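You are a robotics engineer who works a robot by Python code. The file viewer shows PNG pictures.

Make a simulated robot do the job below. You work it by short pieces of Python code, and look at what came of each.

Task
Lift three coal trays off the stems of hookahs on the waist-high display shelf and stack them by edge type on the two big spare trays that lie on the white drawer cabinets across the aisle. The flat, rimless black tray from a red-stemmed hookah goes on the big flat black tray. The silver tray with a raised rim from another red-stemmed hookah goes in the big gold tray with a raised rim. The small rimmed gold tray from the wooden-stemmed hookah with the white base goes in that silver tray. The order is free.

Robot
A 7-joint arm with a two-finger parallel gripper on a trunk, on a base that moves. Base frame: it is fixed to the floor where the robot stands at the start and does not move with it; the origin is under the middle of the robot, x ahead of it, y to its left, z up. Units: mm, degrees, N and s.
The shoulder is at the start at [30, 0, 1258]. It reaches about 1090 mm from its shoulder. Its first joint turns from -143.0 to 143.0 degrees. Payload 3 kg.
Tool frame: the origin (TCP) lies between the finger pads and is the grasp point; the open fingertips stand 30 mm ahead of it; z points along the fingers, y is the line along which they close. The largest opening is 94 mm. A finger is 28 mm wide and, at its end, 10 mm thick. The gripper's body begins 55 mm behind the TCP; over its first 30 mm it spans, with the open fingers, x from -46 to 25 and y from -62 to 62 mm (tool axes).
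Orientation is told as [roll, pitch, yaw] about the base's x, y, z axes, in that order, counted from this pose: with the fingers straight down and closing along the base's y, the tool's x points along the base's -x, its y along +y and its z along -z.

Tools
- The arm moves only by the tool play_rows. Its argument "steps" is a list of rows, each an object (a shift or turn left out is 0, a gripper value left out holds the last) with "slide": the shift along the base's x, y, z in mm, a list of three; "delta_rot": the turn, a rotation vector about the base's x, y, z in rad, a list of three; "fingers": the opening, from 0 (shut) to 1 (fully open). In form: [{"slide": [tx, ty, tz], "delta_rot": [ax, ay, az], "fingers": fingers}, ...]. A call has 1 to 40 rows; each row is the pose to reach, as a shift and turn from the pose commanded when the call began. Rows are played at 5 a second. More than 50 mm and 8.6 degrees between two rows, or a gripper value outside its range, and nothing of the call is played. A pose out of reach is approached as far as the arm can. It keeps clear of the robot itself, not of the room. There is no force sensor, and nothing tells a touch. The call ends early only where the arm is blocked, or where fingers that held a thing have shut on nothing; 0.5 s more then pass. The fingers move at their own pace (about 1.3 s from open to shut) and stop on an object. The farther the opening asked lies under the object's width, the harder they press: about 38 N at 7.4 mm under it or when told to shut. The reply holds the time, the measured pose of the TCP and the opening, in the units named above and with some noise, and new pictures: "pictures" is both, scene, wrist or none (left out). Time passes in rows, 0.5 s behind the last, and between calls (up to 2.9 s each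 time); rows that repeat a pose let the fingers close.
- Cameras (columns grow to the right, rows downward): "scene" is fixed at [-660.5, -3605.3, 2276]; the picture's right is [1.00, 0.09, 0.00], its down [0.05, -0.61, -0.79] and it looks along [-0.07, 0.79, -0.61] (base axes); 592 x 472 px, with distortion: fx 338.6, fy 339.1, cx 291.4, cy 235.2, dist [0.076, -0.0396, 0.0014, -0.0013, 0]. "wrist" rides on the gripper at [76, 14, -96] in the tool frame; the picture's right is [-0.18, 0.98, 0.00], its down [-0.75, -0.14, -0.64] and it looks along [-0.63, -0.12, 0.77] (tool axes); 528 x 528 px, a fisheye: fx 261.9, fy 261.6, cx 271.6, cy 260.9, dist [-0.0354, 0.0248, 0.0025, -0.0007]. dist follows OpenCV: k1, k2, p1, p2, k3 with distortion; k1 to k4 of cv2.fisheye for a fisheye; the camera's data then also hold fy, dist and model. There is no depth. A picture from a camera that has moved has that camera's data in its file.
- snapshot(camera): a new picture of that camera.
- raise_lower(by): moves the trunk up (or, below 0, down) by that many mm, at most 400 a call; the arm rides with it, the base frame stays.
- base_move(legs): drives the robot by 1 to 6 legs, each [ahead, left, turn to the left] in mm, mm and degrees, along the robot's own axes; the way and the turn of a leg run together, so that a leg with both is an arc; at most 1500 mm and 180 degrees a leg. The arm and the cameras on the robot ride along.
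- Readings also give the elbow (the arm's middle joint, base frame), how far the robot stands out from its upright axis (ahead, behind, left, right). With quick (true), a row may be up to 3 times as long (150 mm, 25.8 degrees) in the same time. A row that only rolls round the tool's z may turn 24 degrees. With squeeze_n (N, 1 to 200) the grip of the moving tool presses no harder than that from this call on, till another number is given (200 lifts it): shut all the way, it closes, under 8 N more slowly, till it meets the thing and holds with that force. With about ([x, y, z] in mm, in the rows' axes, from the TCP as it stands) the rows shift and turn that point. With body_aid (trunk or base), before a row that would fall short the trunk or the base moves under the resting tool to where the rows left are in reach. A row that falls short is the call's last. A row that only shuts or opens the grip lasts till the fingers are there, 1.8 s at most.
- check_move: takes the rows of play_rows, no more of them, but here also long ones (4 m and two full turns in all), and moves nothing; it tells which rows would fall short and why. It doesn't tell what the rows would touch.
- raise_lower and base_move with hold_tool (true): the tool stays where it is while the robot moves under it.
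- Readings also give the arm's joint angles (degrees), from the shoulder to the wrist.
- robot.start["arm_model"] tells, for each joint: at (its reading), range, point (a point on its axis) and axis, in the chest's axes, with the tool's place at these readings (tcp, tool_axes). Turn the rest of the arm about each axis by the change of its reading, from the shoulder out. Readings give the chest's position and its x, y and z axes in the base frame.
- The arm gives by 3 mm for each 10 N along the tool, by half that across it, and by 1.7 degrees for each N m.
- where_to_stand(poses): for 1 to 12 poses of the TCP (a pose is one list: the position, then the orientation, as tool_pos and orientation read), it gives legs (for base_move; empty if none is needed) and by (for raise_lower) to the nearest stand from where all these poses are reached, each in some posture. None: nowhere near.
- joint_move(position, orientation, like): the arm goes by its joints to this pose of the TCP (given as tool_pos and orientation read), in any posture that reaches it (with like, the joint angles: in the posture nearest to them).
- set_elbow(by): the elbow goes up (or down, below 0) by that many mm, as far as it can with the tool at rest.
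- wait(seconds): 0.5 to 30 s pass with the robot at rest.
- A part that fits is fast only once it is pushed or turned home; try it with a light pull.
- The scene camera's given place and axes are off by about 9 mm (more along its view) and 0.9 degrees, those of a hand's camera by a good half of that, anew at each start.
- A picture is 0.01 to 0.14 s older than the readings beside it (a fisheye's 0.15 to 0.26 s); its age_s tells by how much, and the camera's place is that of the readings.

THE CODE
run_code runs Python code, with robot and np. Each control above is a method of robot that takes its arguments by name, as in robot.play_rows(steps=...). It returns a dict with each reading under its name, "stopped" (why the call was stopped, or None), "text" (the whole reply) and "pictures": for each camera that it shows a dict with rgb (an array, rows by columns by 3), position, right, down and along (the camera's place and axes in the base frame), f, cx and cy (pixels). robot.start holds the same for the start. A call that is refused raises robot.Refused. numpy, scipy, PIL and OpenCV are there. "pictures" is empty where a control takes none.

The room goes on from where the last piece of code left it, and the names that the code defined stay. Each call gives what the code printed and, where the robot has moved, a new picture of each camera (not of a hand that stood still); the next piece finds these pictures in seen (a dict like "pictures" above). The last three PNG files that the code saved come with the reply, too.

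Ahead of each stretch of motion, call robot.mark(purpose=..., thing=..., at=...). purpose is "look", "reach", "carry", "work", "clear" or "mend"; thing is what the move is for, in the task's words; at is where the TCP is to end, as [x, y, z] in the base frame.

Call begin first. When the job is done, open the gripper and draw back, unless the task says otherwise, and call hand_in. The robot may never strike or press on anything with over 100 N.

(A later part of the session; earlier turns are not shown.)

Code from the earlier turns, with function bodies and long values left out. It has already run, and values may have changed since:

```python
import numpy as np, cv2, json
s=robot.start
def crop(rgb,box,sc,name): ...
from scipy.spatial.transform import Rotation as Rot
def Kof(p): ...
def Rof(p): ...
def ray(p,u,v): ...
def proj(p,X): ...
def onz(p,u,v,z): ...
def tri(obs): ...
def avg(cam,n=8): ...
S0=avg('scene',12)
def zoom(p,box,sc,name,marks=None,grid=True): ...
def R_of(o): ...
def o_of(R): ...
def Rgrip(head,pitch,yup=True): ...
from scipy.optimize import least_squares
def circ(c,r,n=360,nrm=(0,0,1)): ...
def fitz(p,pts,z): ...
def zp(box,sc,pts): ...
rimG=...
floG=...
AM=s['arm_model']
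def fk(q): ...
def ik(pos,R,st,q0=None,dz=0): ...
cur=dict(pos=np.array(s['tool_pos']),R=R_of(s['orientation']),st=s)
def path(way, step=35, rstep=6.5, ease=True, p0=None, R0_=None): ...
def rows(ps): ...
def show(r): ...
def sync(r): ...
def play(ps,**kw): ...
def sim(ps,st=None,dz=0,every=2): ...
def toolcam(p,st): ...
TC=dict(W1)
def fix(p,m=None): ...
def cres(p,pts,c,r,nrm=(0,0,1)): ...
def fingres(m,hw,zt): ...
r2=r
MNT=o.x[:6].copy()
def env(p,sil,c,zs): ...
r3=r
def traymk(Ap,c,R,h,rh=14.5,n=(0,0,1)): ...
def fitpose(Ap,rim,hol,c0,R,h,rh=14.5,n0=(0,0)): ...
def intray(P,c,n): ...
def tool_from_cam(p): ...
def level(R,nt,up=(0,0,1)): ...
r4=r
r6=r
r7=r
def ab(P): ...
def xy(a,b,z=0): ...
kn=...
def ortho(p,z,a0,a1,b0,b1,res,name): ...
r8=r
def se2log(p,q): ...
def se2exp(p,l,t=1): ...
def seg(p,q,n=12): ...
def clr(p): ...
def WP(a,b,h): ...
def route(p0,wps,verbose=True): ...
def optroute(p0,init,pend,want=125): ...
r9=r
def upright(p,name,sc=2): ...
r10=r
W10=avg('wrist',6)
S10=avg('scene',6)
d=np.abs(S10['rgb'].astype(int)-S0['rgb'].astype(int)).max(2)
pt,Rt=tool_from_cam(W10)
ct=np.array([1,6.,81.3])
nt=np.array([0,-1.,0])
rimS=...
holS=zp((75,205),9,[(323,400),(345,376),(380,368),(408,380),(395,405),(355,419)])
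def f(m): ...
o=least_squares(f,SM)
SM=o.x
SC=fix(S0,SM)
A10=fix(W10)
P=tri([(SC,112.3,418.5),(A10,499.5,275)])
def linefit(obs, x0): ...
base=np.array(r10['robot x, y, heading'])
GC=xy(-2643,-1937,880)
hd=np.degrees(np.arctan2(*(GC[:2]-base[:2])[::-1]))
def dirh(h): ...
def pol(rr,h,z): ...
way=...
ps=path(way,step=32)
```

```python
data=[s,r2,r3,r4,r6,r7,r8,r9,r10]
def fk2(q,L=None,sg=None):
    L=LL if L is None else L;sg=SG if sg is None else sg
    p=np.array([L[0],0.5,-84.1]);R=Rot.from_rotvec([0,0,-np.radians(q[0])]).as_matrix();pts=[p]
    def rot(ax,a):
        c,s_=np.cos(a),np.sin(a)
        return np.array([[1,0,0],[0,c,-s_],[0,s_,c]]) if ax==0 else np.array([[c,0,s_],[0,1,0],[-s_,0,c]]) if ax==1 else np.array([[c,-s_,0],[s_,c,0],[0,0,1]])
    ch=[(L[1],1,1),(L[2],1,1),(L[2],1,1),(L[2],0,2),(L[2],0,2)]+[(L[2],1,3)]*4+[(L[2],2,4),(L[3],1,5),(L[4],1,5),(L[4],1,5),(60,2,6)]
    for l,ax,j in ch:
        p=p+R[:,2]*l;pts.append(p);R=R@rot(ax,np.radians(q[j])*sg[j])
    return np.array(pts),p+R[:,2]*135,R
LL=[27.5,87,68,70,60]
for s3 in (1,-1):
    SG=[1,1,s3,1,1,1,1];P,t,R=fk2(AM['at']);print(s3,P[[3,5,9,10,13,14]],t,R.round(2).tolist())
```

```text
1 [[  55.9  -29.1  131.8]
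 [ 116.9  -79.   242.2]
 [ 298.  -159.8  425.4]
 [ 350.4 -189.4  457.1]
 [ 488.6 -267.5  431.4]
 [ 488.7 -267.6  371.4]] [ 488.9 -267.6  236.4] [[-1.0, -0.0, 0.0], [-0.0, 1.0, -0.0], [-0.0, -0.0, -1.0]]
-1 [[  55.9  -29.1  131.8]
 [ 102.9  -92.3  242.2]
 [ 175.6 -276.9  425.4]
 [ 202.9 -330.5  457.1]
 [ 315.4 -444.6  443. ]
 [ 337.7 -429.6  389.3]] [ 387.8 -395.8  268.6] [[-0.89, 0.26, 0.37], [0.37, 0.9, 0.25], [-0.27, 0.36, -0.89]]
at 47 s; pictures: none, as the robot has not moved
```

```python
SG=[1]*7
def f(L):
    out=[]
    for d in data:
        P,t,R=fk2(d['joint angles'],L);C=np.array(d['chest axes']).T;out+=list(C@t+d['chest position']-np.array(d['tool_pos']))
    P,t,R=fk2(AM['at'],L);out+=list(3*(P[[3,5,9,10,13,14]]-np.array(AM['point'])[1:]).ravel())
    return out
o=least_squares(f,LL);LL=o.x;print(LL,np.abs(o.fun).max())
def ik2(pos,R,base,zc,q0):
    C=Rot.from_euler('z',base[2],degrees=True).as_matrix();c=np.array([base[0],base[1],zc]);q0=np.array(q0,float);w=np.array([1,1,1,1,1,1,1])
    def f(q):
        P,t,Rt=fk2(q);return np.r_[C@t+c-pos,300*Rot.from_matrix(C@Rt@R.T).as_rotvec(),0.003*w*(q-q0),.2*q[2]]
    r=least_squares(f,q0,max_nfev=60);P,t,Rt=fk2(r.x)
    return r.x,np.linalg.norm(r.fun[:6]),P@C.T+c
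for zc in (992,1122,1250):
  for d in (640,700,760,820):
    print(zc,d,[(lambda o:(o[0][[1,3,5]].round().tolist(),round(o[1])))(ik2([d+dx,0,z],Rgrip(0,p,False),[0,0,0],zc,[0,10,0,28,0,-10,-90])) for dx,z,p in ((0,935,18),(-50,950,35),(-170,1290,30),(-140,1200,30),(-60,1080,28))])
```

```text
[27.6 87.3 67.8 63.1 67.8] 4.845013828986225
992 640 [([13.0, 35.0, -23.0], 0), ([8.0, 35.0, -13.0], 0), ([-7.0, 31.0, 6.0], 0), ([-5.0, 34.0, -0.0], 0), ([2.0, 35.0, -10.0], 0)]
992 700 [([14.0, 31.0, -20.0], 0), ([10.0, 31.0, -11.0], 0), ([-4.0, 28.0, 6.0], 0), ([-2.0, 31.0, -0.0], 0), ([5.0, 31.0, -8.0], 0)]
992 760 [([17.0, 27.0, -16.0], 0), ([13.0, 27.0, -8.0], 0), ([-0.0, 25.0, 7.0], 0), ([2.0, 28.0, 1.0], 0), ([8.0, 28.0, -6.0], 0)]
992 820 [([19.0, 22.0, -13.0], 0), ([16.0, 23.0, -4.0], 0), ([3.0, 22.0, 8.0], 0), ([5.0, 25.0, 2.0], 0), ([11.0, 23.0, -3.0], 0)]
1122 640 [([20.0, 33.0, -28.0], 0), ([15.0, 35.0, -20.0], 0), ([-6.0, 37.0, -3.0], 0), ([-1.0, 39.0, -11.0], 0), ([8.0, 37.0, -19.0], 0)]
1122 700 [([21.0, 29.0, -24.0], 0), ([17.0, 31.0, -17.0], 0), ([-3.0, 34.0, -3.0], 0), ([2.0, 36.0, -10.0], 0), ([10.0, 33.0, -16.0], 0)]
1122 760 [([23.0, 25.0, -20.0], 0), ([18.0, 27.0, -13.0], 0), ([1.0, 31.0, -2.0], 0), ([5.0, 32.0, -8.0], 0), ([13.0, 29.0, -13.0], 0)]
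1122 820 [([25.0, 20.0, -16.0], 0), ([21.0, 23.0, -9.0], 0), ([4.0, 28.0, -1.0], 0), ([8.0, 29.0, -6.0], 0), ([15.0, 25.0, -9.0], 0)]
1250 640 [([27.0, 29.0, -30.0], 0), ([23.0, 32.0, -24.0], 0), ([-1.0, 42.0, -15.0], 0), ([6.0, 42.0, -22.0], 0), ([16.0, 36.0, -25.0], 0)]
1250 700 [([28.0, 25.0, -26.0], 0), ([24.0, 28.0, -20.0], 0), ([2.0, 38.0, -13.0], 0), ([8.0, 38.0, -19.0], 0), ([17.0, 33.0, -21.0], 0)]
1250 760 [([29.0, 21.0, -21.0], 0), ([25.0, 24.0, -16.0], 0), ([5.0, 35.0, -11.0], 0), ([10.0, 34.0, -16.0], 0), ([19.0, 29.0, -18.0], 0)]
1250 820 [([32.0, 16.0, -17.0], 0), ([27.0, 20.0, -12.0], 0), ([7.0, 31.0, -9.0], 0), ([12.0, 30.0, -13.0], 0), ([21.0, 25.0, -14.0], 0)]
at 47 s; pictures: none, as the robot has not moved
```

```python
robot.mark(purpose='carry',thing='silver tray with a raised rim',at=list(pol(640,hd,935)))
r=robot.raise_lower(by=-125);show(r);sync(r)
way=[(pol(452,-153,1335),Rgrip(-153,20,False)),(pol(462,-151.5,1270),Rgrip(-151.5,30,False)),(pol(530,-149,1160),Rgrip(-149,30,False)),(pol(600,hd,1040),Rgrip(hd,27,False))]
ps=path(way,step=32)
print([round(np.hypot(max(e[0]+2592,0),e[2]-1282)) for e in [ab(p+R@[0,-8,168]) for p,R,f_ in ps]])
t=robot.check_move(steps=rows(path(way+[(pol(640,hd,935),Rgrip(hd,18,False)),(pol(635,hd,925),Rgrip(hd,35,False)),(pol(590,hd,950),Rgrip(hd,35,False))],step=32)))['text'];print(t)
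if t.startswith('every'):
    r=play(ps);r11=r
    W11=avg('wrist',6);S11=avg('scene',8)
    zoom(W11,(0,0,528,528),2,'a.png');zoom(S11,(70,290,220,440),7,'b.png')
```

```text
{'stopped': None, 'time_s': 48.9, 'tool_pos': [-1251.2, -2755.2, 1399.3], 'orientation': [-90.1, 0.0, -64.6], 'width': 15.7, 'joint angles': [-2.0, -9.4, -0.2, 33.4, 6.2, -5.1, -95.6], 'elbow': [-842.8, -2554.6, 1453.2], 'robot x, y, heading': [-830.5, -2544.7, -154.9], 'trunk travel left (down, up)': [-6.0, 384.0], 'stands out': [499.0, 286.0, 266.0, 264.0]}
[111, 83, 57, 51, 65, 96, 116, 137, 160, 185, 209, 232, 256, 279, 299, 311]
every row is in reach
{'stopped': None, 'time_s': 53.2, 'tool_pos': [-1325.2, -2883.5, 1041.0], 'orientation': [-62.7, -0.2, -55.9], 'width': 15.7, 'joint angles': [-9.3, 4.8, 3.2, 35.3, 2.8, -12.8, -98.0], 'elbow': [-1074.0, -2686.7, 1347.4], 'robot x, y, heading': [-830.6, -2544.7, -154.9], 'trunk travel left (down, up)': [-6.0, 384.0], 'stands out': [629.0, 286.0, 266.0, 264.0]}
err [0.6 0.2 1. ] [ 0.  -0.4 -0.3]
at 53 s; pictures: scene, wrist, a.png, b.png
```

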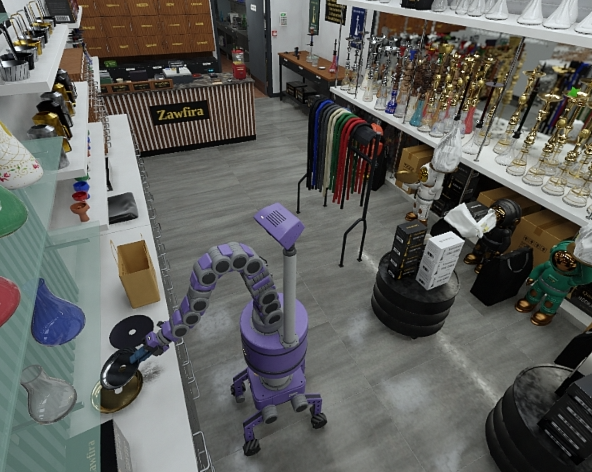

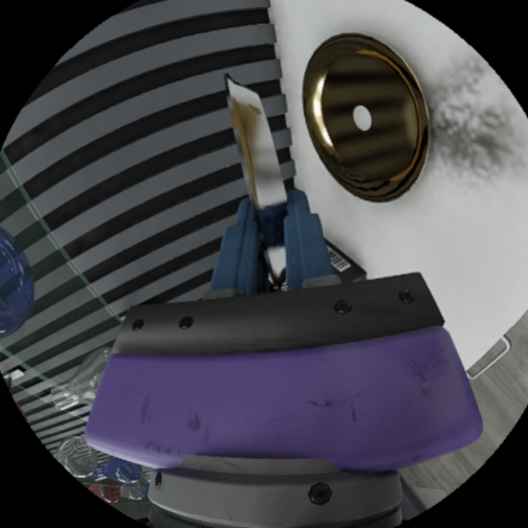

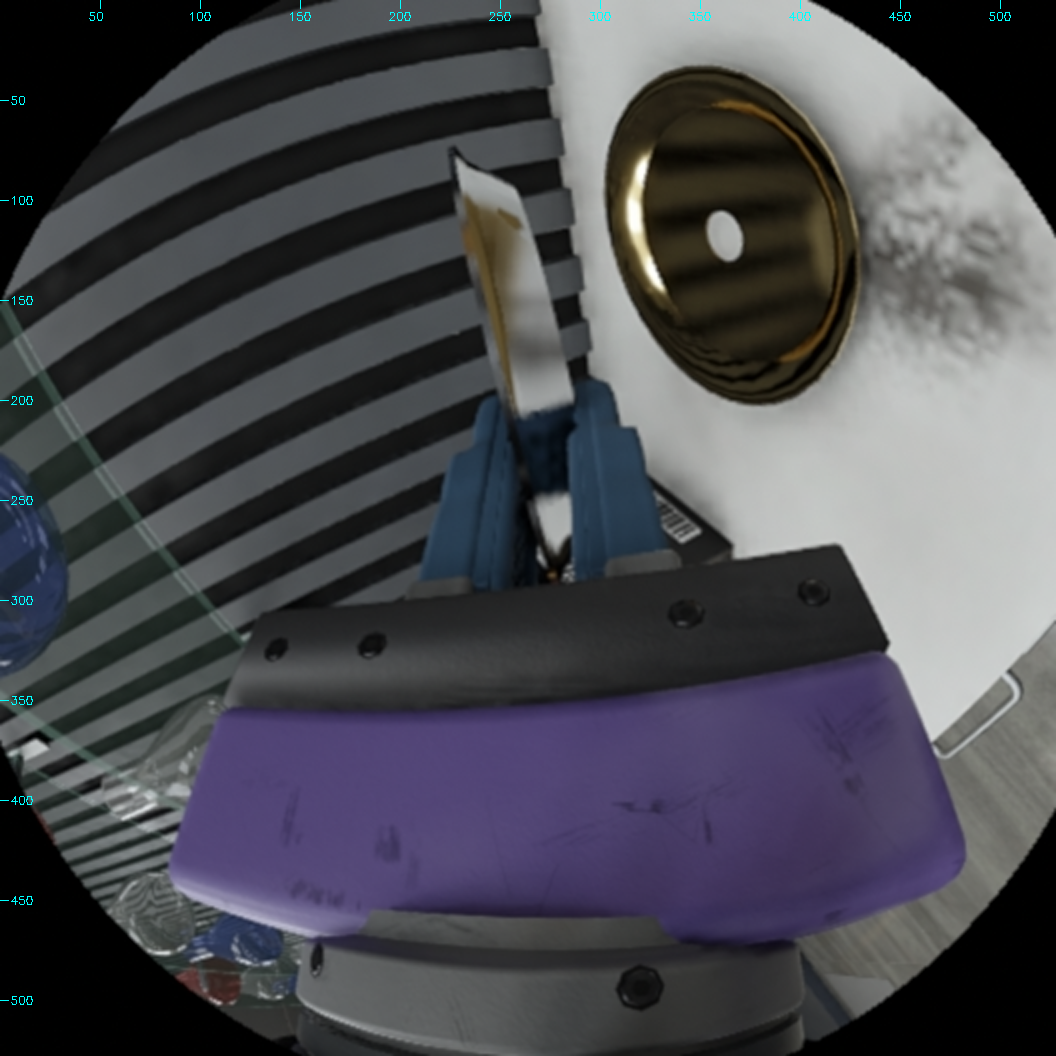

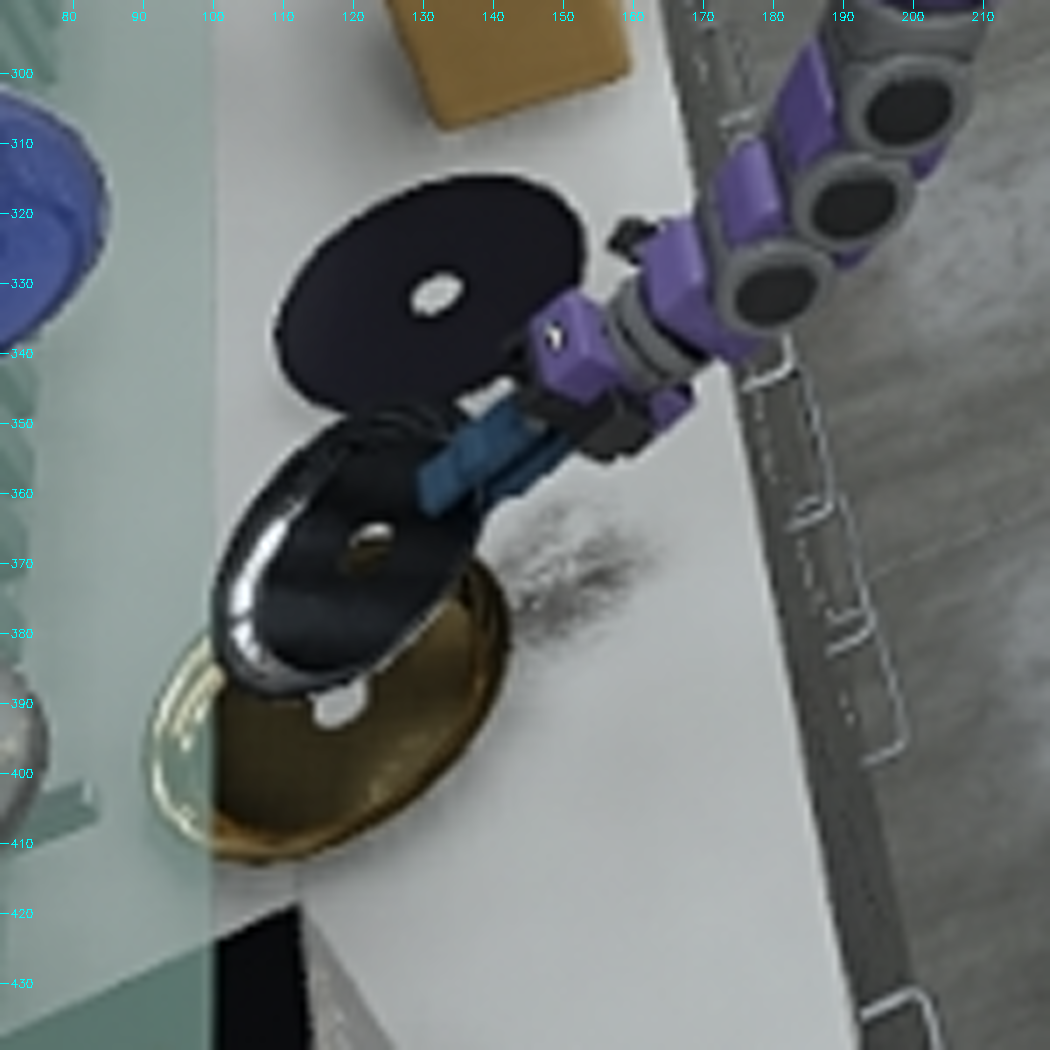

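```python
from scipy.ndimage import map_coordinates, gaussian_filter1d
def edges(p,q,w=5,sign=1,thr=12):
    # refine closed curve q (Nx2) to the strongest edge along normals; sign=+1: brighter outside
    g=p['rgb'].astype(float).mean(2);c=q.mean(0);out=[]
    for i in range(len(q)):
        t=q[(i+1)%len(q)]-q[i-1];n=np.array([t[1],-t[0]]);n/=np.linalg.norm(n)
        if n@(q[i]-c)<0:n=-n
        ss=np.arange(-w,w+.01,.1);P=q[i]+ss[:,None]*n
        v=map_coordinates(g,[P[:,1],P[:,0]],order=1,mode='nearest');d=gaussian_filter1d(v,6,order=1)*10*sign
        k=d.argmax()
        if d[k]>thr and 3<k<len(ss)-4: out.append(P[k])
    return np.array(out)
A11=fix(W11)
g0=[(x/2,y/2) for x,y in [(606,170),(630,100),(700,66),(790,105),(845,190),(860,270),(835,355),(765,404),(690,372),(625,270)]]
x,_=fitz(A11,g0,895);rimG11=edges(W11,proj(A11,circ([x[0],x[1],895],x[2],48)),3)
h=onz(A11,362.3,117.5,880);holG11=edges(W11,proj(A11,circ(h,14.5,16)),4,-1)
x,_=fitz(SC,rimG,895);rimGS=edges(S0,proj(SC,circ([x[0],x[1],895],x[2],36)),1.5,thr=25);rimGS=rimGS[rimGS[:,0]>102]
h=onz(SC,118.3,389.7,880);holGS=edges(S0,proj(SC,circ(h,14.5,12)),2,-1)
rimS11=zp((70,290),7,[(212,620),(232,545),(275,478),(330,425),(385,401),(425,405),(484,510),(465,565),(420,625),(370,670),(295,698),(235,682)])
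pt11,Rt11=tool_from_cam(W11);pt10,Rt10=tool_from_cam(W10)
def f(x):
    m=x[:6];Sx=fix(S0,m);gx,gy,zf,hh,R,rh,Rs=x[6:13];c=x[13:16];n=np.array([x[16],-1,x[17]]);n/=np.linalg.norm(n);Ax=fix(W11,MNT+x[18:24])
    return np.concatenate([m[:3]/9,m[3:]/.7,[(Rs-86.6)/1,(rh-14.5)/.5],(c-ct)/[2,2,2],x[16:18]/.02,x[18:21]/1,x[21:24]/.2]+[w*(proj(Sx,P)[0]-uv) for P,uv,w in kn]+
      [2*cres(Sx,rimS,pt10+Rt10@(c+14.2*n),Rs,Rt10@n),2*cres(Sx,holS,pt10+Rt10@c,14.5,Rt10@n),2*cres(Sx,rimS11,pt11+Rt11@(c+14.2*n),Rs,Rt11@n),
       2*cres(Sx,rimGS,[gx,gy,zf+hh],R),2*cres(Sx,holGS,[gx,gy,zf],rh),cres(Ax,rimG11,[gx,gy,zf+hh],R),cres(Ax,holG11,[gx,gy,zf],rh)])
o=least_squares(f,np.r_[SM,GC,15,97,14.5,86.6,ct,0.001,0.001,np.zeros(6)]);print(o.x,np.degrees(o.x[16:18]));print(o.fun)
print(np.sqrt(np.diag(np.linalg.inv(o.jac.T@o.jac))))
XG=o.x;print(ab(XG[6:9]))
T=fix(TC);n=np.array([XG[16],-1,XG[17]]);n/=np.linalg.norm(n)
zoom(W11,(190,50,390,300),5,'a.png',traymk(A11,pt11+Rt11@XG[13:16],XG[12],14.2,n=Rt11@n))
zoom(W11,(290,20,450,215),6,'b.png',traymk(A11,XG[6:9],XG[10],XG[9]))
# gripper body outline in tool frame
for nm,(u,v),xs in (('dark front corner',(419,272),(25,15)),('dark back corner',(445,322),(25,15)),('purple corner',(482,428),(25,15)),('dark front up',(130,306),(25,15)),('purple up',(85,437),(25,15)),('finger tip out',(305,192),(13,)),('finger step',(318,214),(13,)),('finger root',(333,276),(13,))):
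    d=ray(T,u,v);print(nm,[T['position']+d*(x_-T['position'][0])/d[0] for x_ in xs])
```

```text
[   -5.4    -0.4    -9.1     0.8    -0.4     0.6 -1437.9 -2937.4   859.4
    15.5    98.9    14.8    84.4     3.5     2.8    81.3    -0.     -0.1
     0.7     0.5     0.      0.1    -0.1     0. ] [-0.1 -5.6]
[-0.6 -0.  -1.   1.1 -0.6  0.8 -2.2  0.6  1.3 -1.6 -0.  -0.1 -4.8  0.7
  0.5  0.   0.4 -0.3  0.  -0.3 -1.4  0.2 -1.1  0.4  1.7 -0.3 -0.8  0.
  0.5  0.2  2.1  0.5  1.2  0.8  0.6 -0.  -0.  -0.7  0.3  0.8  1.   0.5
 -0.9 -1.3 -0.7 -0.7 -0.8 -0.3  0.2  0.3  0.8  0.7  0.6  0.4  0.8 -0.3
 -3.1 -0.4  0.2 -0.7 -0.7 -1.6 -0.6  0.  -0.2  0.4 -0.1 -0.4 -0.1  0.
 -0.1  0.  -0.  -0.1 -0.1  0.3 -0.3 -0.3 -0.1  0.6  0.6  0.3 -0.5  0.1
 -0.1  0.5  0.1  0.3 -0.1  0.5  0.2  0.3  0.2  0.1 -0.8 -0.4 -0.  -0.1
  0.2 -0.3  0.1 -0.3 -0.3 -0.2 -0.5 -0.3  0.1 -0.3 -0.   0.  -0.1  0.3
  0.1 -0.1  0.3  0.2  0.2  0.4  0.1 -0.1 -0.1 -0.2 -0.2 -0.1 -0.2 -0.3
 -0.2 -0.2 -0.3 -0.1 -0.1 -0.   0.1  0.1 -0.1 -0.1  0.   0.2  0.2  0.4
  0.2 -0.   0.2 -0.1  0.3  0.5 -0.1  0.  -0.2 -0.1 -0.1  0.2  0.4  0.4
  0.3  0.4 -0.1 -0.2 -0.2 -0.   0.2  0.2  0.1]
[4.3 3.1 3.  0.1 0.1 0.1 1.6 1.3 1.9 0.6 0.6 0.3 0.6 1.7 1.5 1.4 0.  0.
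 0.9 1.  0.9 0.2 0.2 0.2]
[-2648.6 -1918.5   859.4]
dark front corner [array([ 25. ,  44.4, -56.5]), array([ 15. ,  50.6, -47.1])]
dark back corner [array([ 25. ,  44.6, -74. ]), array([ 15. ,  50.9, -68.1])]
purple corner [array([  25. ,   43.8, -100.3]), array([ 15. ,  50. , -99.7])]
dark front up [array([ 25. , -43.9, -55.8]), array([ 15. , -55.3, -46.4])]
purple up [array([  25. ,  -43. , -100.1]), array([ 15. , -54.2, -99.4])]
finger tip out [array([13. , 18.4, 25.3])]
finger step [array([13. , 22. ,  0.2])]
finger root [array([ 13. ,  21.7, -40.8])]
at 53 s; pictures: a.png, b.png
```

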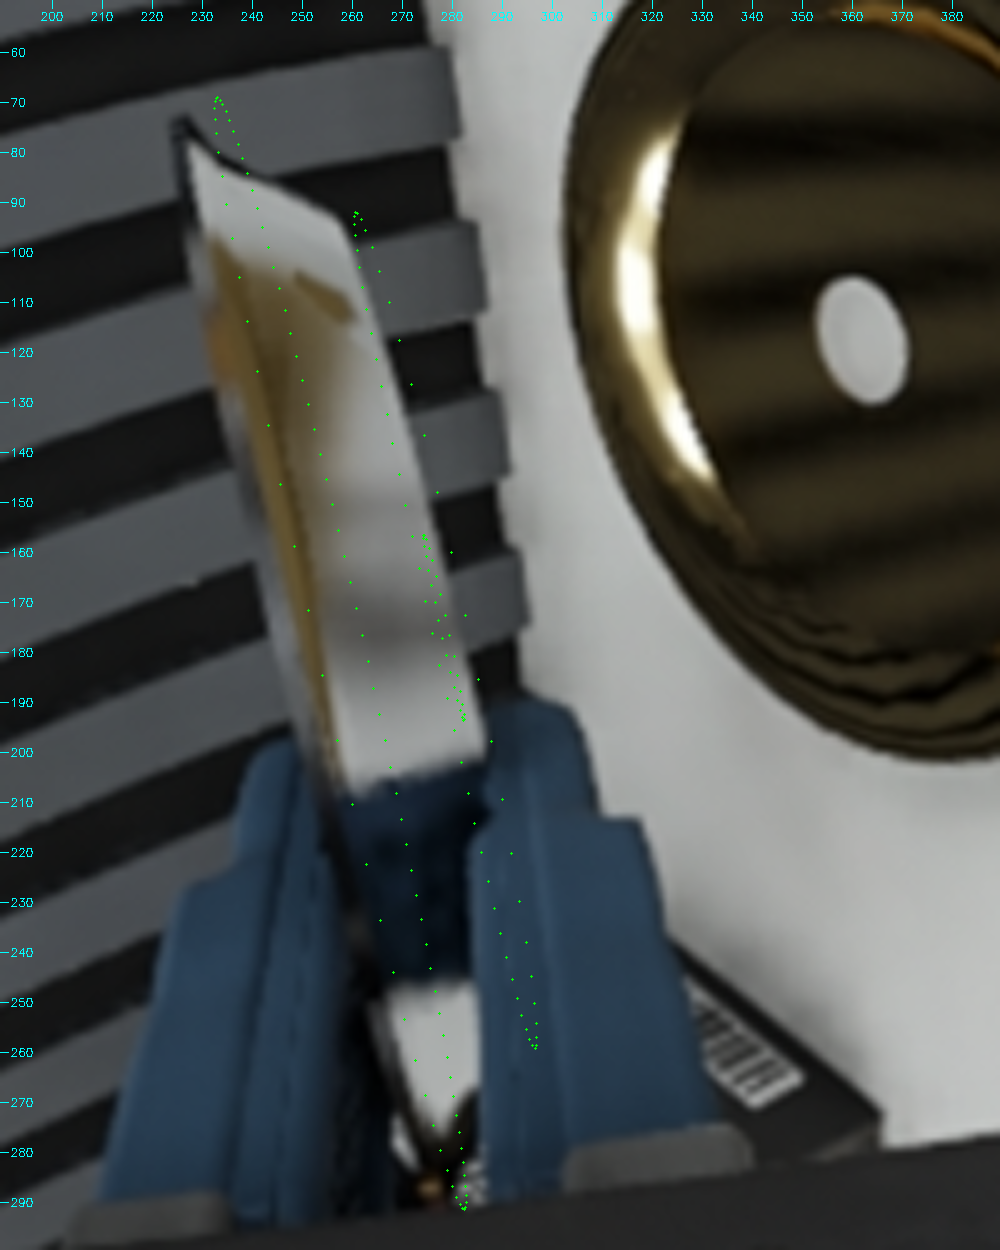

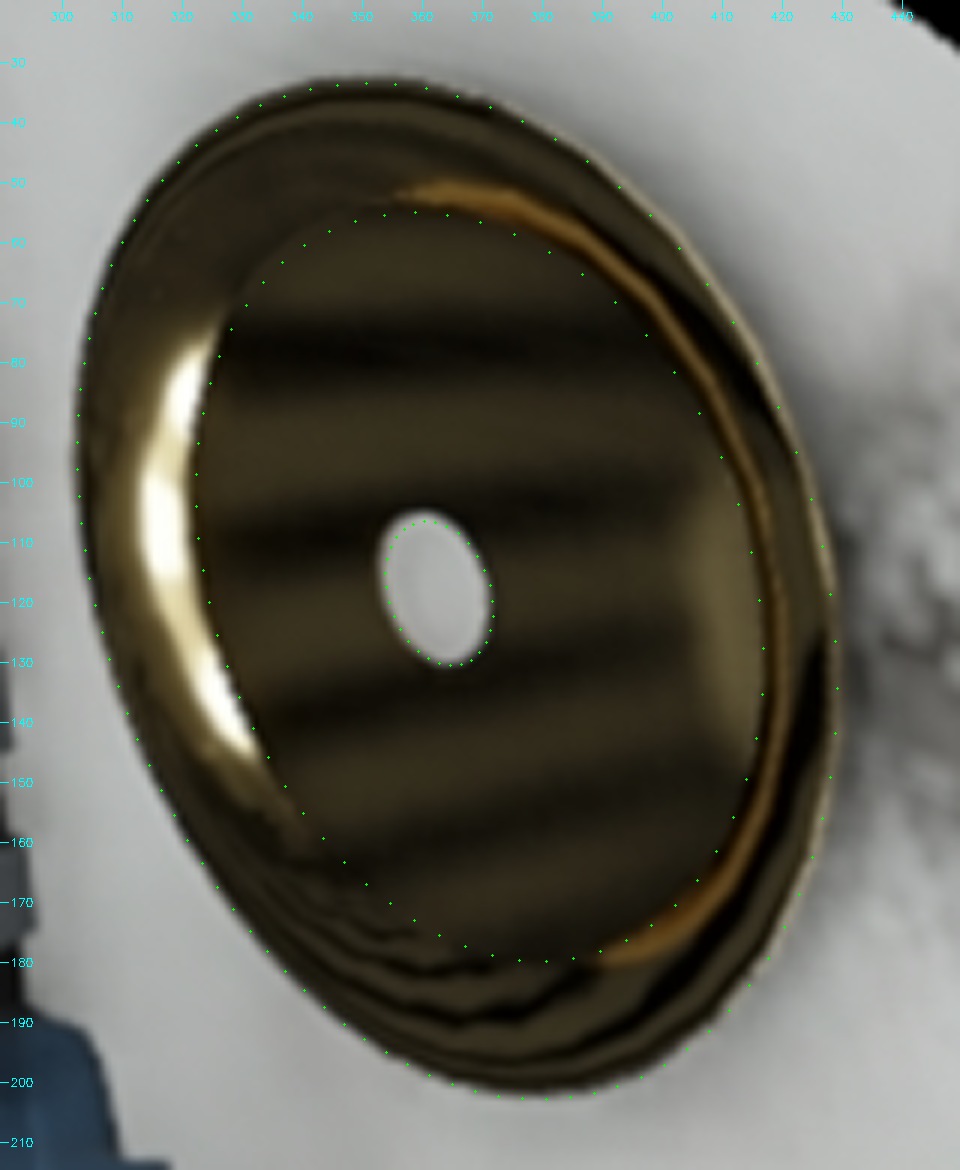

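```python
topW=zp((190,50),5,[(168,135),(182,115),(178,200),(200,320),(232,480),(268,630),(300,740),(345,910),(385,1080),(410,1180),(435,1222)])
botW=zp((190,50),5,[(345,222),(372,310),(410,450),(450,600),(484,735)])
def f(x):
    m=x[:6];Sx=fix(S0,m);gx,gy,zf,hh,R,rh,Rs=x[6:13];c=x[13:16];n=np.array([x[16],-1,x[17]]);n/=np.linalg.norm(n);Ax=fix(W11,MNT+x[18:24])
    return np.concatenate([m[:3]/9,m[3:]/.7,[(Rs-86.6)/1,(rh-14.5)/.5],(c-ct)/[2,5,2],x[16:18]/.1,x[18:21]/1,x[21:24]/.2]+[w*(proj(Sx,P)[0]-uv) for P,uv,w in kn]+
      [cres(T,topW,c+15*n,Rs-.5,n),cres(T,botW,c-1.3*n,Rs*.77,n),2*cres(Sx,rimS,pt10+Rt10@(c+14.2*n),Rs,Rt10@n),2*cres(Sx,holS,pt10+Rt10@c,14.5,Rt10@n),2*cres(Sx,rimS11,pt11+Rt11@(c+14.2*n),Rs,Rt11@n),
       2*cres(Sx,rimGS,[gx,gy,zf+hh],R),2*cres(Sx,holGS,[gx,gy,zf],rh),cres(Ax,rimG11,[gx,gy,zf+hh],R),cres(Ax,holG11,[gx,gy,zf],rh)])
o=least_squares(f,XG);print(o.x,np.degrees(o.x[16:18]));print(o.fun[31:80]);XG=o.x
cS=XG[13:16];nS=np.array([XG[16],-1,XG[17]]);nS/=np.linalg.norm(nS);GC=XG[6:9].copy();SM=XG[:6];SC=fix(S0,SM)
zoom(W11,(190,50,390,300),5,'c.png',traymk(A11,pt11+Rt11@cS,XG[12],15,n=Rt11@nS))
def placepose(C,R,c,n,rb,zlow,fwd=0):
    low=(circ(R@(c-1.3*n),rb,72,R@n))[:,2].min()
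    p=np.array(C)+fwd*dirh(hd)-R@c;p[2]=zlow-low;return p
Rp=Rgrip(hd,17,False)
pp=placepose(GC,Rp,cS,nS,66,893,2);print(pp,[ (pp+Rp@q)[2].round(1) for q in ([0,18.4,28],[0,22,0],[0,22,-18],[0,45,-55],[0,62,-55],[0,55,-190])])
r=play(path([(pp,Rp)],step=25));r12=r
W12=avg('wrist',6);S12=avg('scene',8);A12=fix(W12)
zoom(W12,(190,30,440,300),4,'a.png',traymk(A12,GC,XG[10],XG[9]));zoom(S12,(70,290,220,440),7,'b.png')
```

```text
[    1.9    -2.3   -12.4     0.8    -0.2     0.4 -1439.  -2936.1   860.9
    15.5    98.9    14.8    84.7     3.5    -1.3    78.9    -0.     -0.1
    -0.      0.2    -0.6    -0.      0.1     0.1] [-0.2 -7. ]
[-1.   0.  -0.7 -0.6 -0.8 -0.5  0.6  1.  -0.3 -1.5 -0.2  1.   0.3  0.1
  0.7  1.6  0.4  0.8  0.3  0.4  0.1  0.3 -0.4 -0.5  0.1  0.6  0.6 -0.5
 -0.7 -0.3 -0.5 -0.8 -0.3  0.1  0.2  0.8 -0.1 -0.3 -0.2  0.4 -0.5 -3.3
 -0.8 -0.1 -0.6 -0.4 -1.1 -0.8  0.1]
[-1376.  -2897.3   927.6] [np.float64(901.8), np.float64(906.6), np.float64(911.8), np.float64(900.7), np.float64(884.4), np.float64(930.6)]
{'stopped': None, 'time_s': 55.2, 'tool_pos': [-1377.0, -2898.3, 928.7], 'orientation': [-72.8, -0.1, -55.7], 'width': 15.7, 'joint angles': [-6.8, 13.3, 4.1, 34.7, -5.6, -23.8, -96.4], 'elbow': [-1163.5, -2723.8, 1219.3], 'robot x, y, heading': [-830.6, -2544.7, -154.9], 'trunk travel left (down, up)': [-6.0, 384.0], 'stands out': [680.0, 286.0, 266.0, 264.0]}
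err [-1.  -1.   1.1] [ 0.  -0.2 -0.1]
at 55 s; pictures: scene, wrist, c.png, a.png, b.png
```

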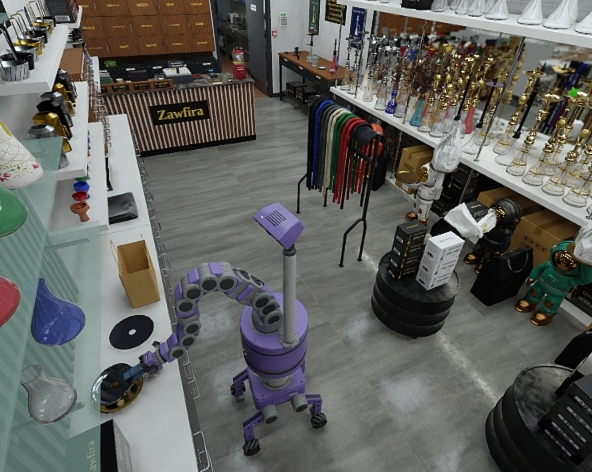

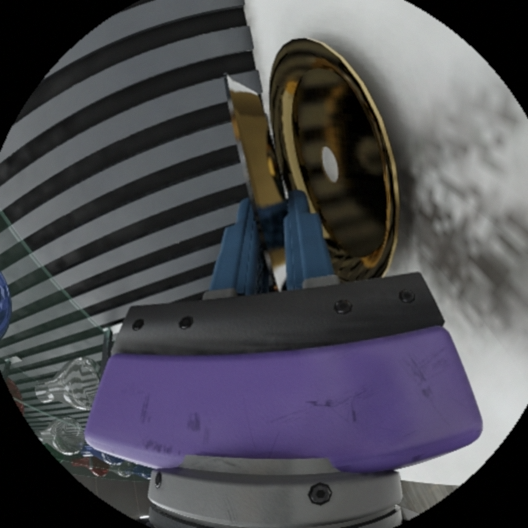

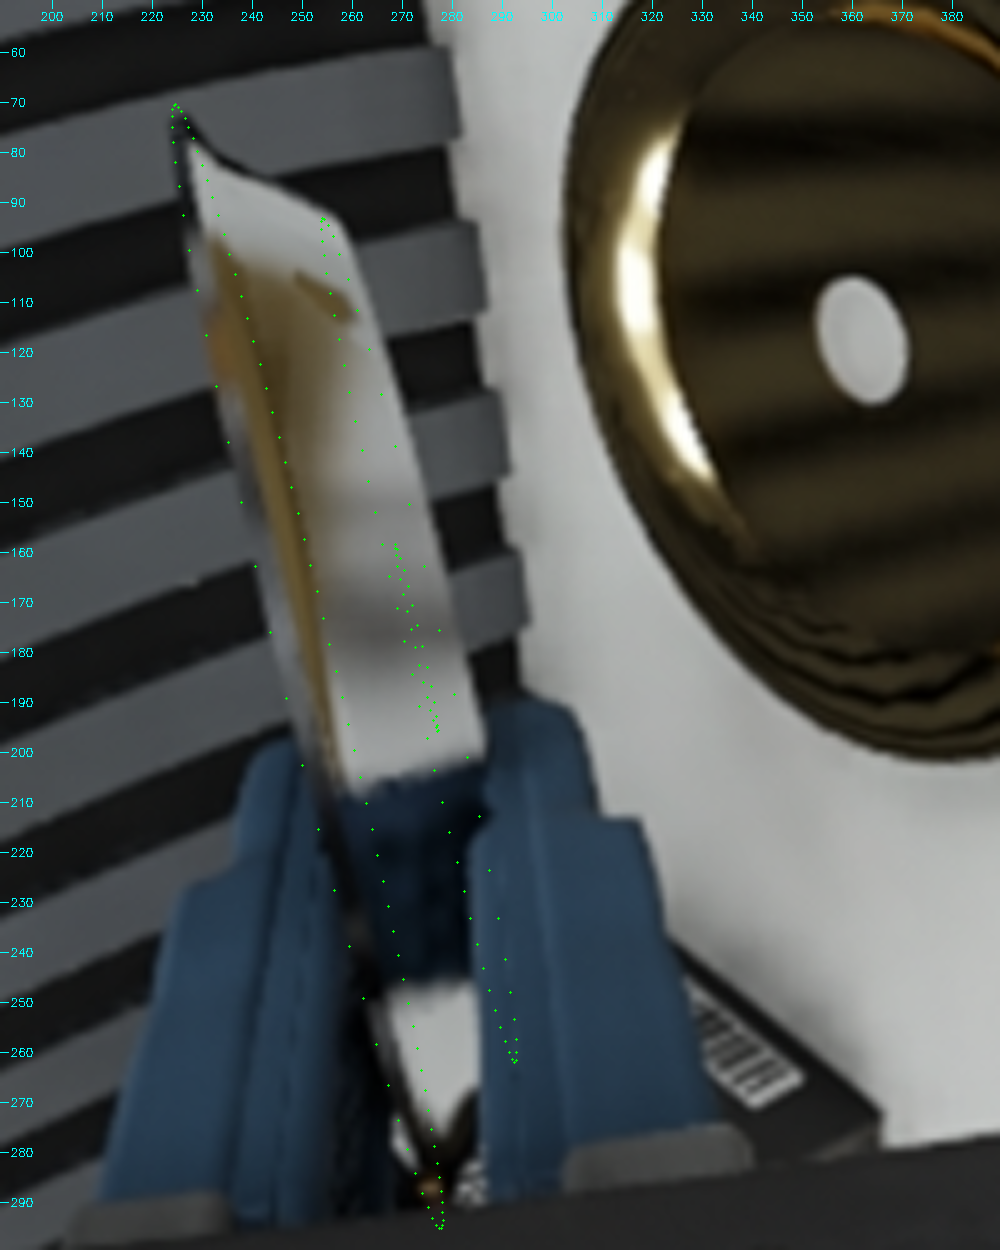

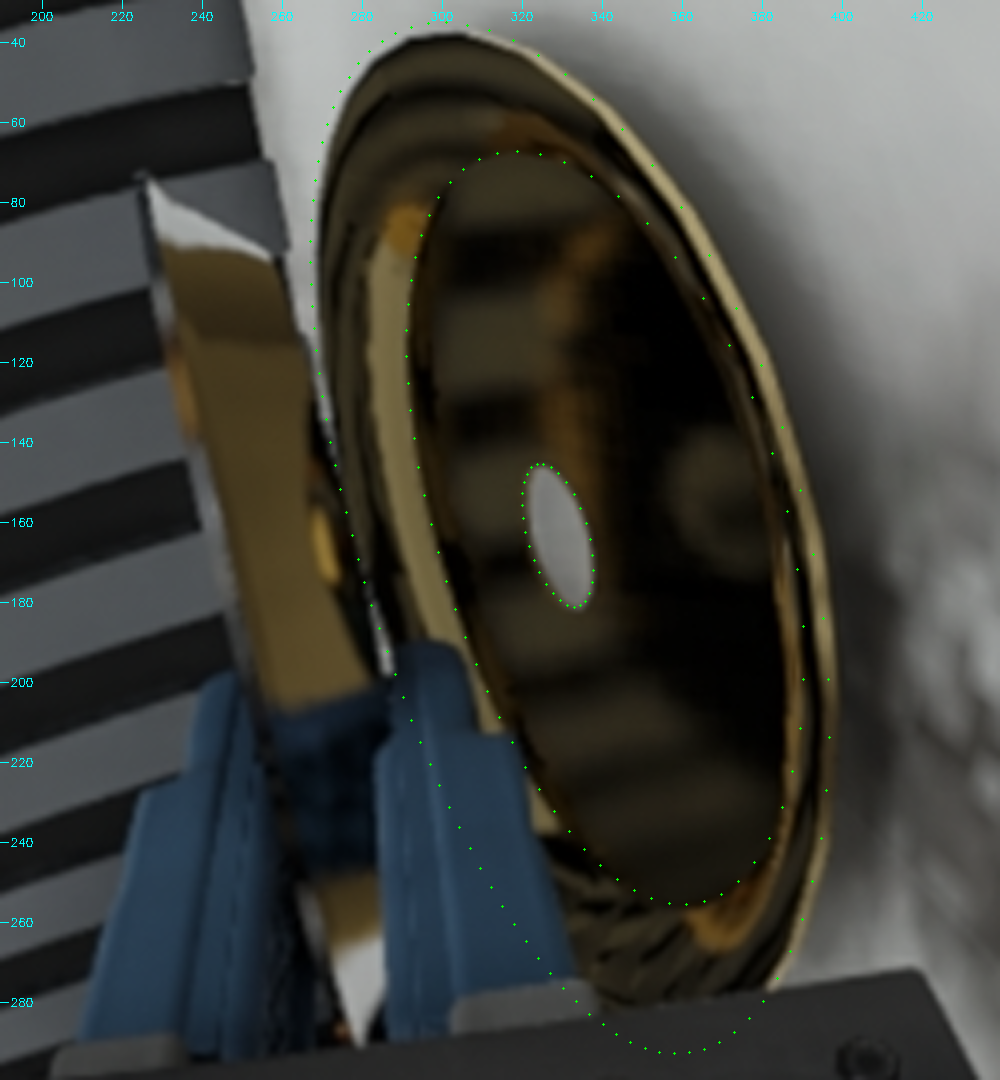

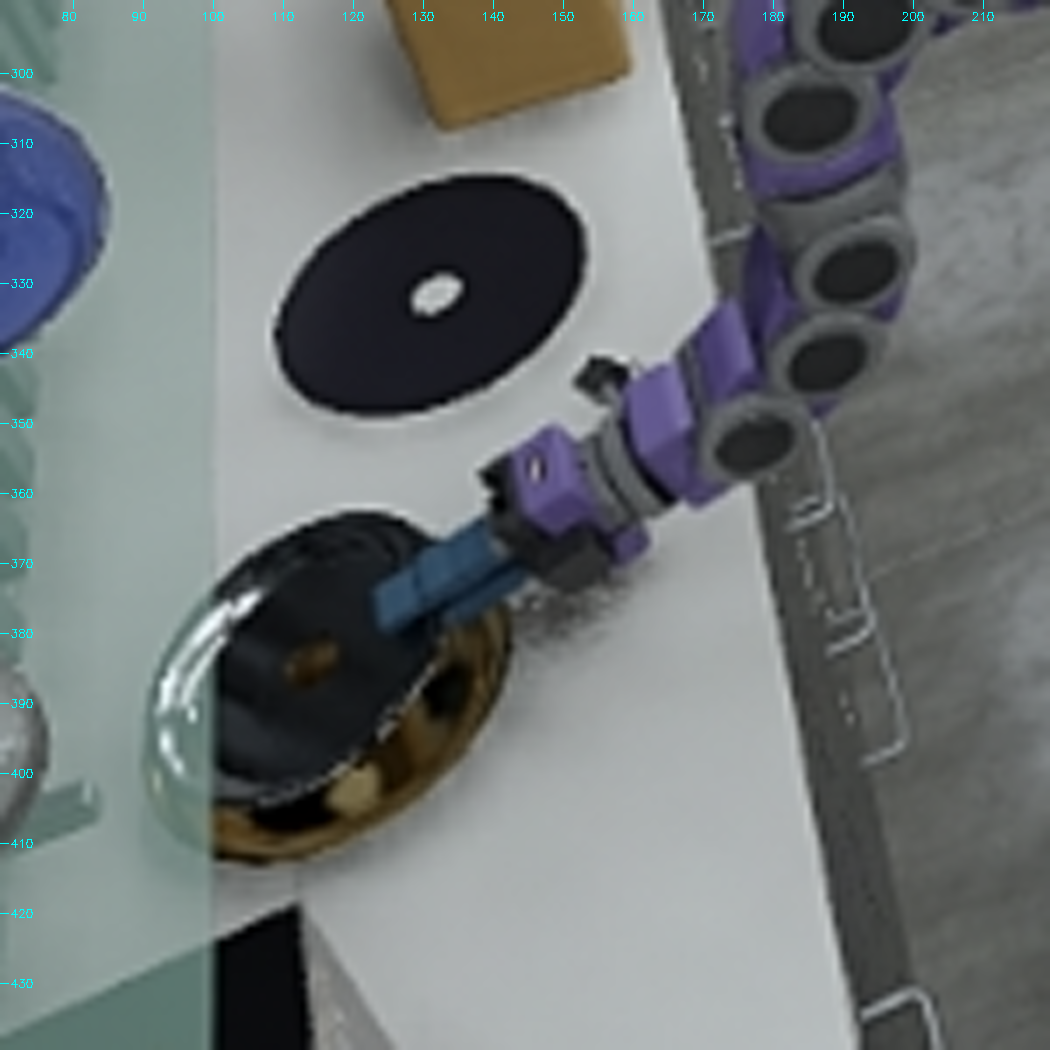

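```python
Rp=Rgrip(hd,20,False)
pp=placepose(GC,Rp,cS,nS,66,869.5,1);print(pp,[ (pp+Rp@q)[2].round(1) for q in ([0,18.4,28],[0,22,0],[0,22,-18],[0,45,-55],[0,62,-55],[0,55,-190])])
r=play(path([(pp,Rp)],step=8));r13=r
W13=avg('wrist',6);A13=fix(W13);pt,Rt=tool_from_cam(W13)
zoom(W13,(190,30,440,300),4,'a.png',traymk(A13,GC,XG[10],XG[9])[:120]+traymk(A13,pt+Rt@cS,XG[12],15,n=Rt@nS))
```

```text
[-1376.2 -2897.5   911.4] [np.float64(884.6), np.float64(890.7), np.float64(896.9), np.float64(887.9), np.float64(872.0), np.float64(924.7)]
{'stopped': None, 'time_s': 56.3, 'tool_pos': [-1376.2, -2896.2, 911.5], 'orientation': [-70.1, -0.4, -55.4], 'width': 15.7, 'joint angles': [-6.5, 13.8, 3.9, 34.4, -5.9, -22.9, -95.8], 'elbow': [-1169.0, -2725.8, 1218.7], 'robot x, y, heading': [-830.5, -2544.7, -154.9], 'trunk travel left (down, up)': [-6.0, 384.0], 'stands out': [679.0, 286.0, 266.0, 264.0]}
err [0.  1.3 0.1] [-0.4 -0.1  0.2]
at 56 s; pictures: scene, wrist, a.png
```

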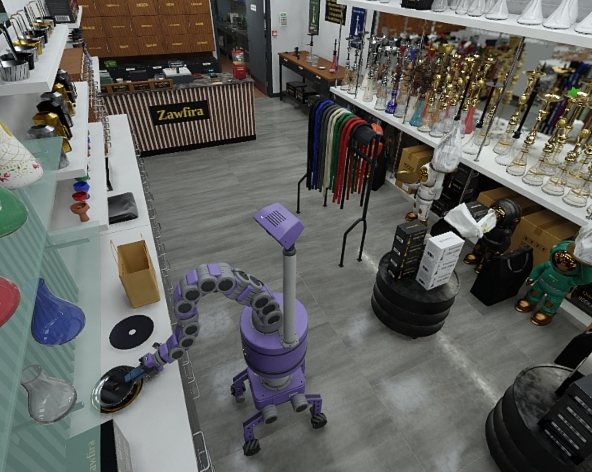

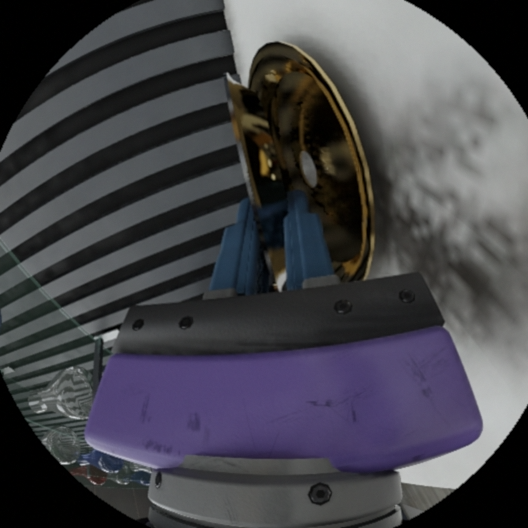

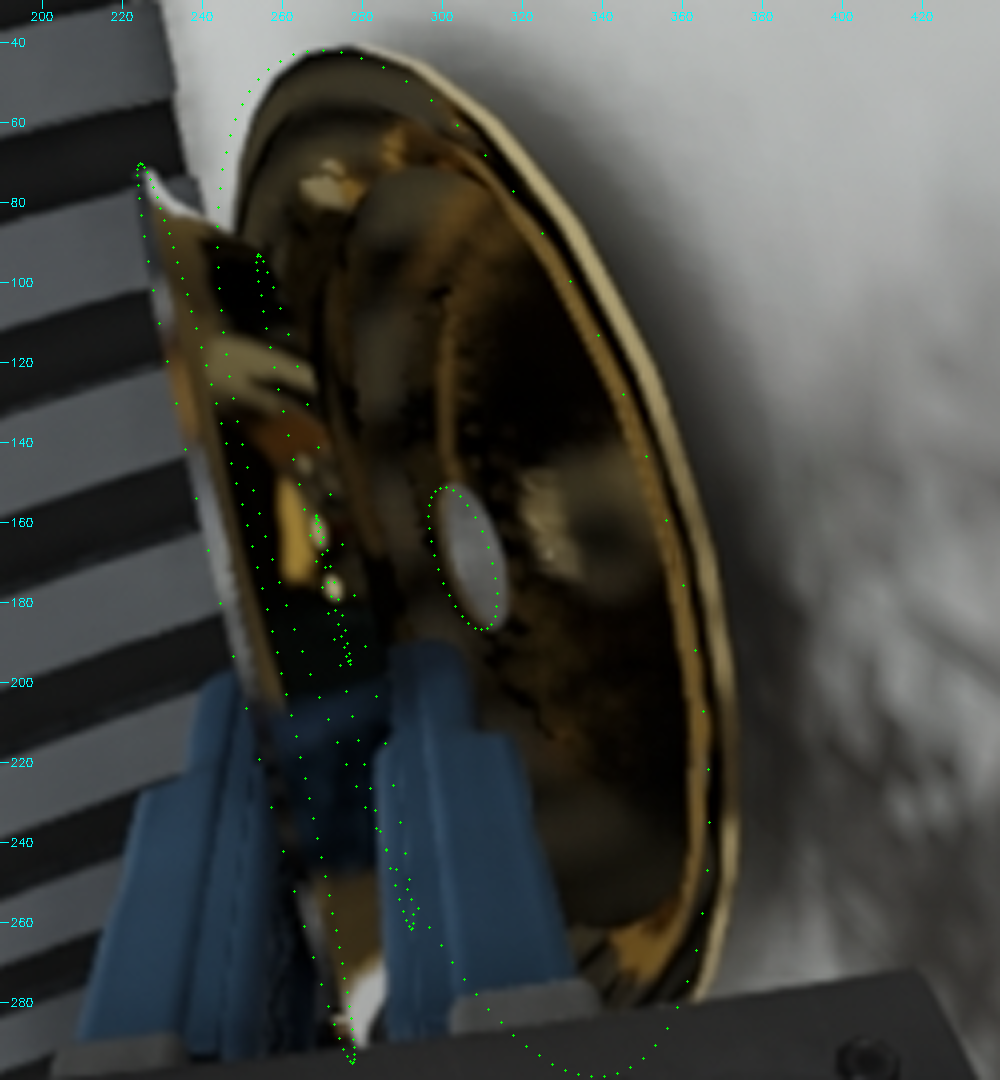

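```python
W13=avg('wrist',6);A13=fix(W13)
def getG(W,c,okr):
    Ap=fix(W);q=proj(Ap,circ(np.array(c)+[0,0,15.5],98.9,60));e=edges(W,q,6,thr=6);e=e[[okr(*k) for k in e]]
    return e,edges(W,proj(Ap,circ(c,14.8,16)),5,-1,thr=6)
rimG12,holG12=getG(W12,GC,lambda u,v:v<100 or (u>350 and v<270))
rimG13,holG13=getG(W13,GC-[0,0,2],lambda u,v:v<85 and u<290)
rimG12=np.array([k for k in rimG12 if k[0]<312]+zp((190,30),4,[(585,82),(680,195),(765,350),(820,520),(838,700),(826,870),(785,975)]))
rimG13=np.array(list(rimG13)+zp((190,30),4,[(480,110),(575,220),(655,380),(715,560),(738,700),(740,850),(712,990)]))
def f(x):
    gx,gy,zf,hh,R,rh=x[:6];e=x[6:].reshape(3,6);out=[e[:,:3].ravel()/.7,e[:,3:].ravel()/.15]
    for W,ri,hi,ei in ((W11,rimG11,holG11,e[0]),(W12,rimG12,holG12,e[1]),(W13,rimG13,holG13,e[2])):
        Ax=fix(W,MNT+ei);out+=[cres(Ax,ri,[gx,gy,zf+hh],R),cres(Ax,hi,[gx,gy,zf],rh)]
    return np.concatenate(out)
o=least_squares(f,np.r_[GC,15.5,98.9,14.8,np.zeros(18)]);print(o.x,np.abs(o.fun).max())
pt,Rt=tool_from_cam(W13);print(pt,pt+Rt@cS,circ(pt+Rt@(cS-1.3*nS),66,72,Rt@nS)[:,2].min())
zoom(W13,(190,30,440,300),4,'a.png',traymk(A13,o.x[:3],o.x[4],o.x[3])[:120])
```

```text
[-1440.3 -2938.9   857.8    14.4   100.3    14.7     0.4     0.3    -0.4
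     0.     -0.      0.      0.5    -0.2    -0.6    -0.1    -0.1    -0.1
    -0.9    -0.1     1.     -0.     -0.1    -0.1] 1.4813748285565822
[-1376.3 -2896.1   912.6] [-1439.9 -2935.4   887.1] 871.1440624741762
at 56 s; pictures: a.png
```

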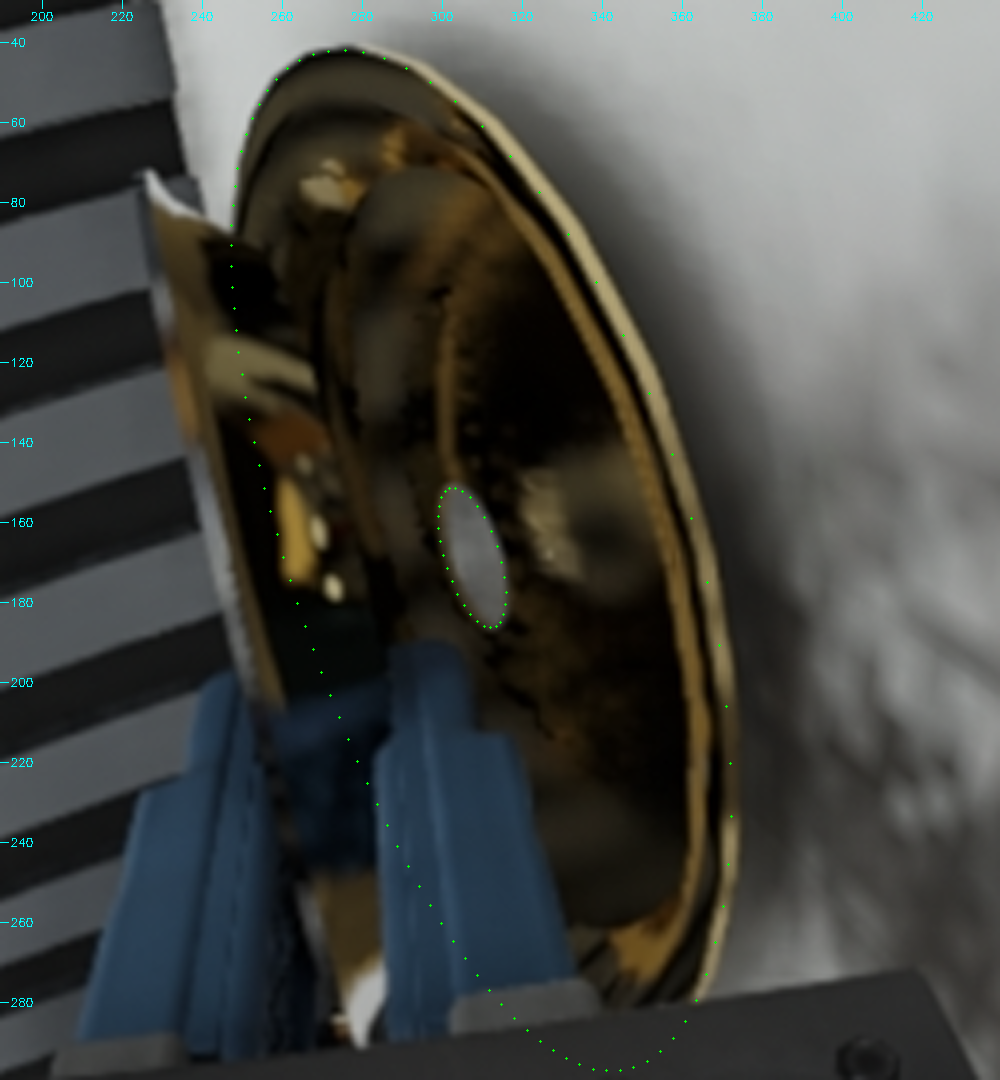

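```python
GC=o.x[:3].copy();GH=14.4;GR=100.3
pp=cur['pos']+[-0.7,-3,-10]
r=play(path([(pp,Rp)],step=5));r14=r
W14=avg('wrist',6);A14=fix(W14);pt,Rt=tool_from_cam(W14)
print(pt,pt+Rt@cS,circ(pt+Rt@(cS-1.3*nS),66,72,Rt@nS)[:,2].min())
zoom(W14,(190,30,440,300),4,'a.png',traymk(A14,GC,GR,GH)[:120]+traymk(A14,pt+Rt@cS,XG[12],15,n=Rt@nS))
im=np.hstack([W['rgb'][55:135,205:285] for W in (W12,W13,W14)]);zoom(im,(0,0,240,80),6,'b.png')
```

```text
{'stopped': None, 'time_s': 57.4, 'tool_pos': [-1376.0, -2899.0, 902.2], 'orientation': [-70.9, -0.5, -55.7], 'width': 15.6, 'joint angles': [-7.0, 14.4, 3.9, 34.3, -5.5, -23.6, -95.6], 'elbow': [-1173.7, -2728.8, 1202.8], 'robot x, y, heading': [-830.5, -2544.7, -154.9], 'trunk travel left (down, up)': [-6.0, 384.0], 'stands out': [680.0, 286.0, 266.0, 264.0]}
err [0.9 1.5 0.8] [-0.9  0.5 -0.1]
[-1377.  -2898.9   901.4] [-1440.9 -2938.2   876.5] 861.1336632855019
at 57 s; pictures: scene, wrist, a.png, b.png
```

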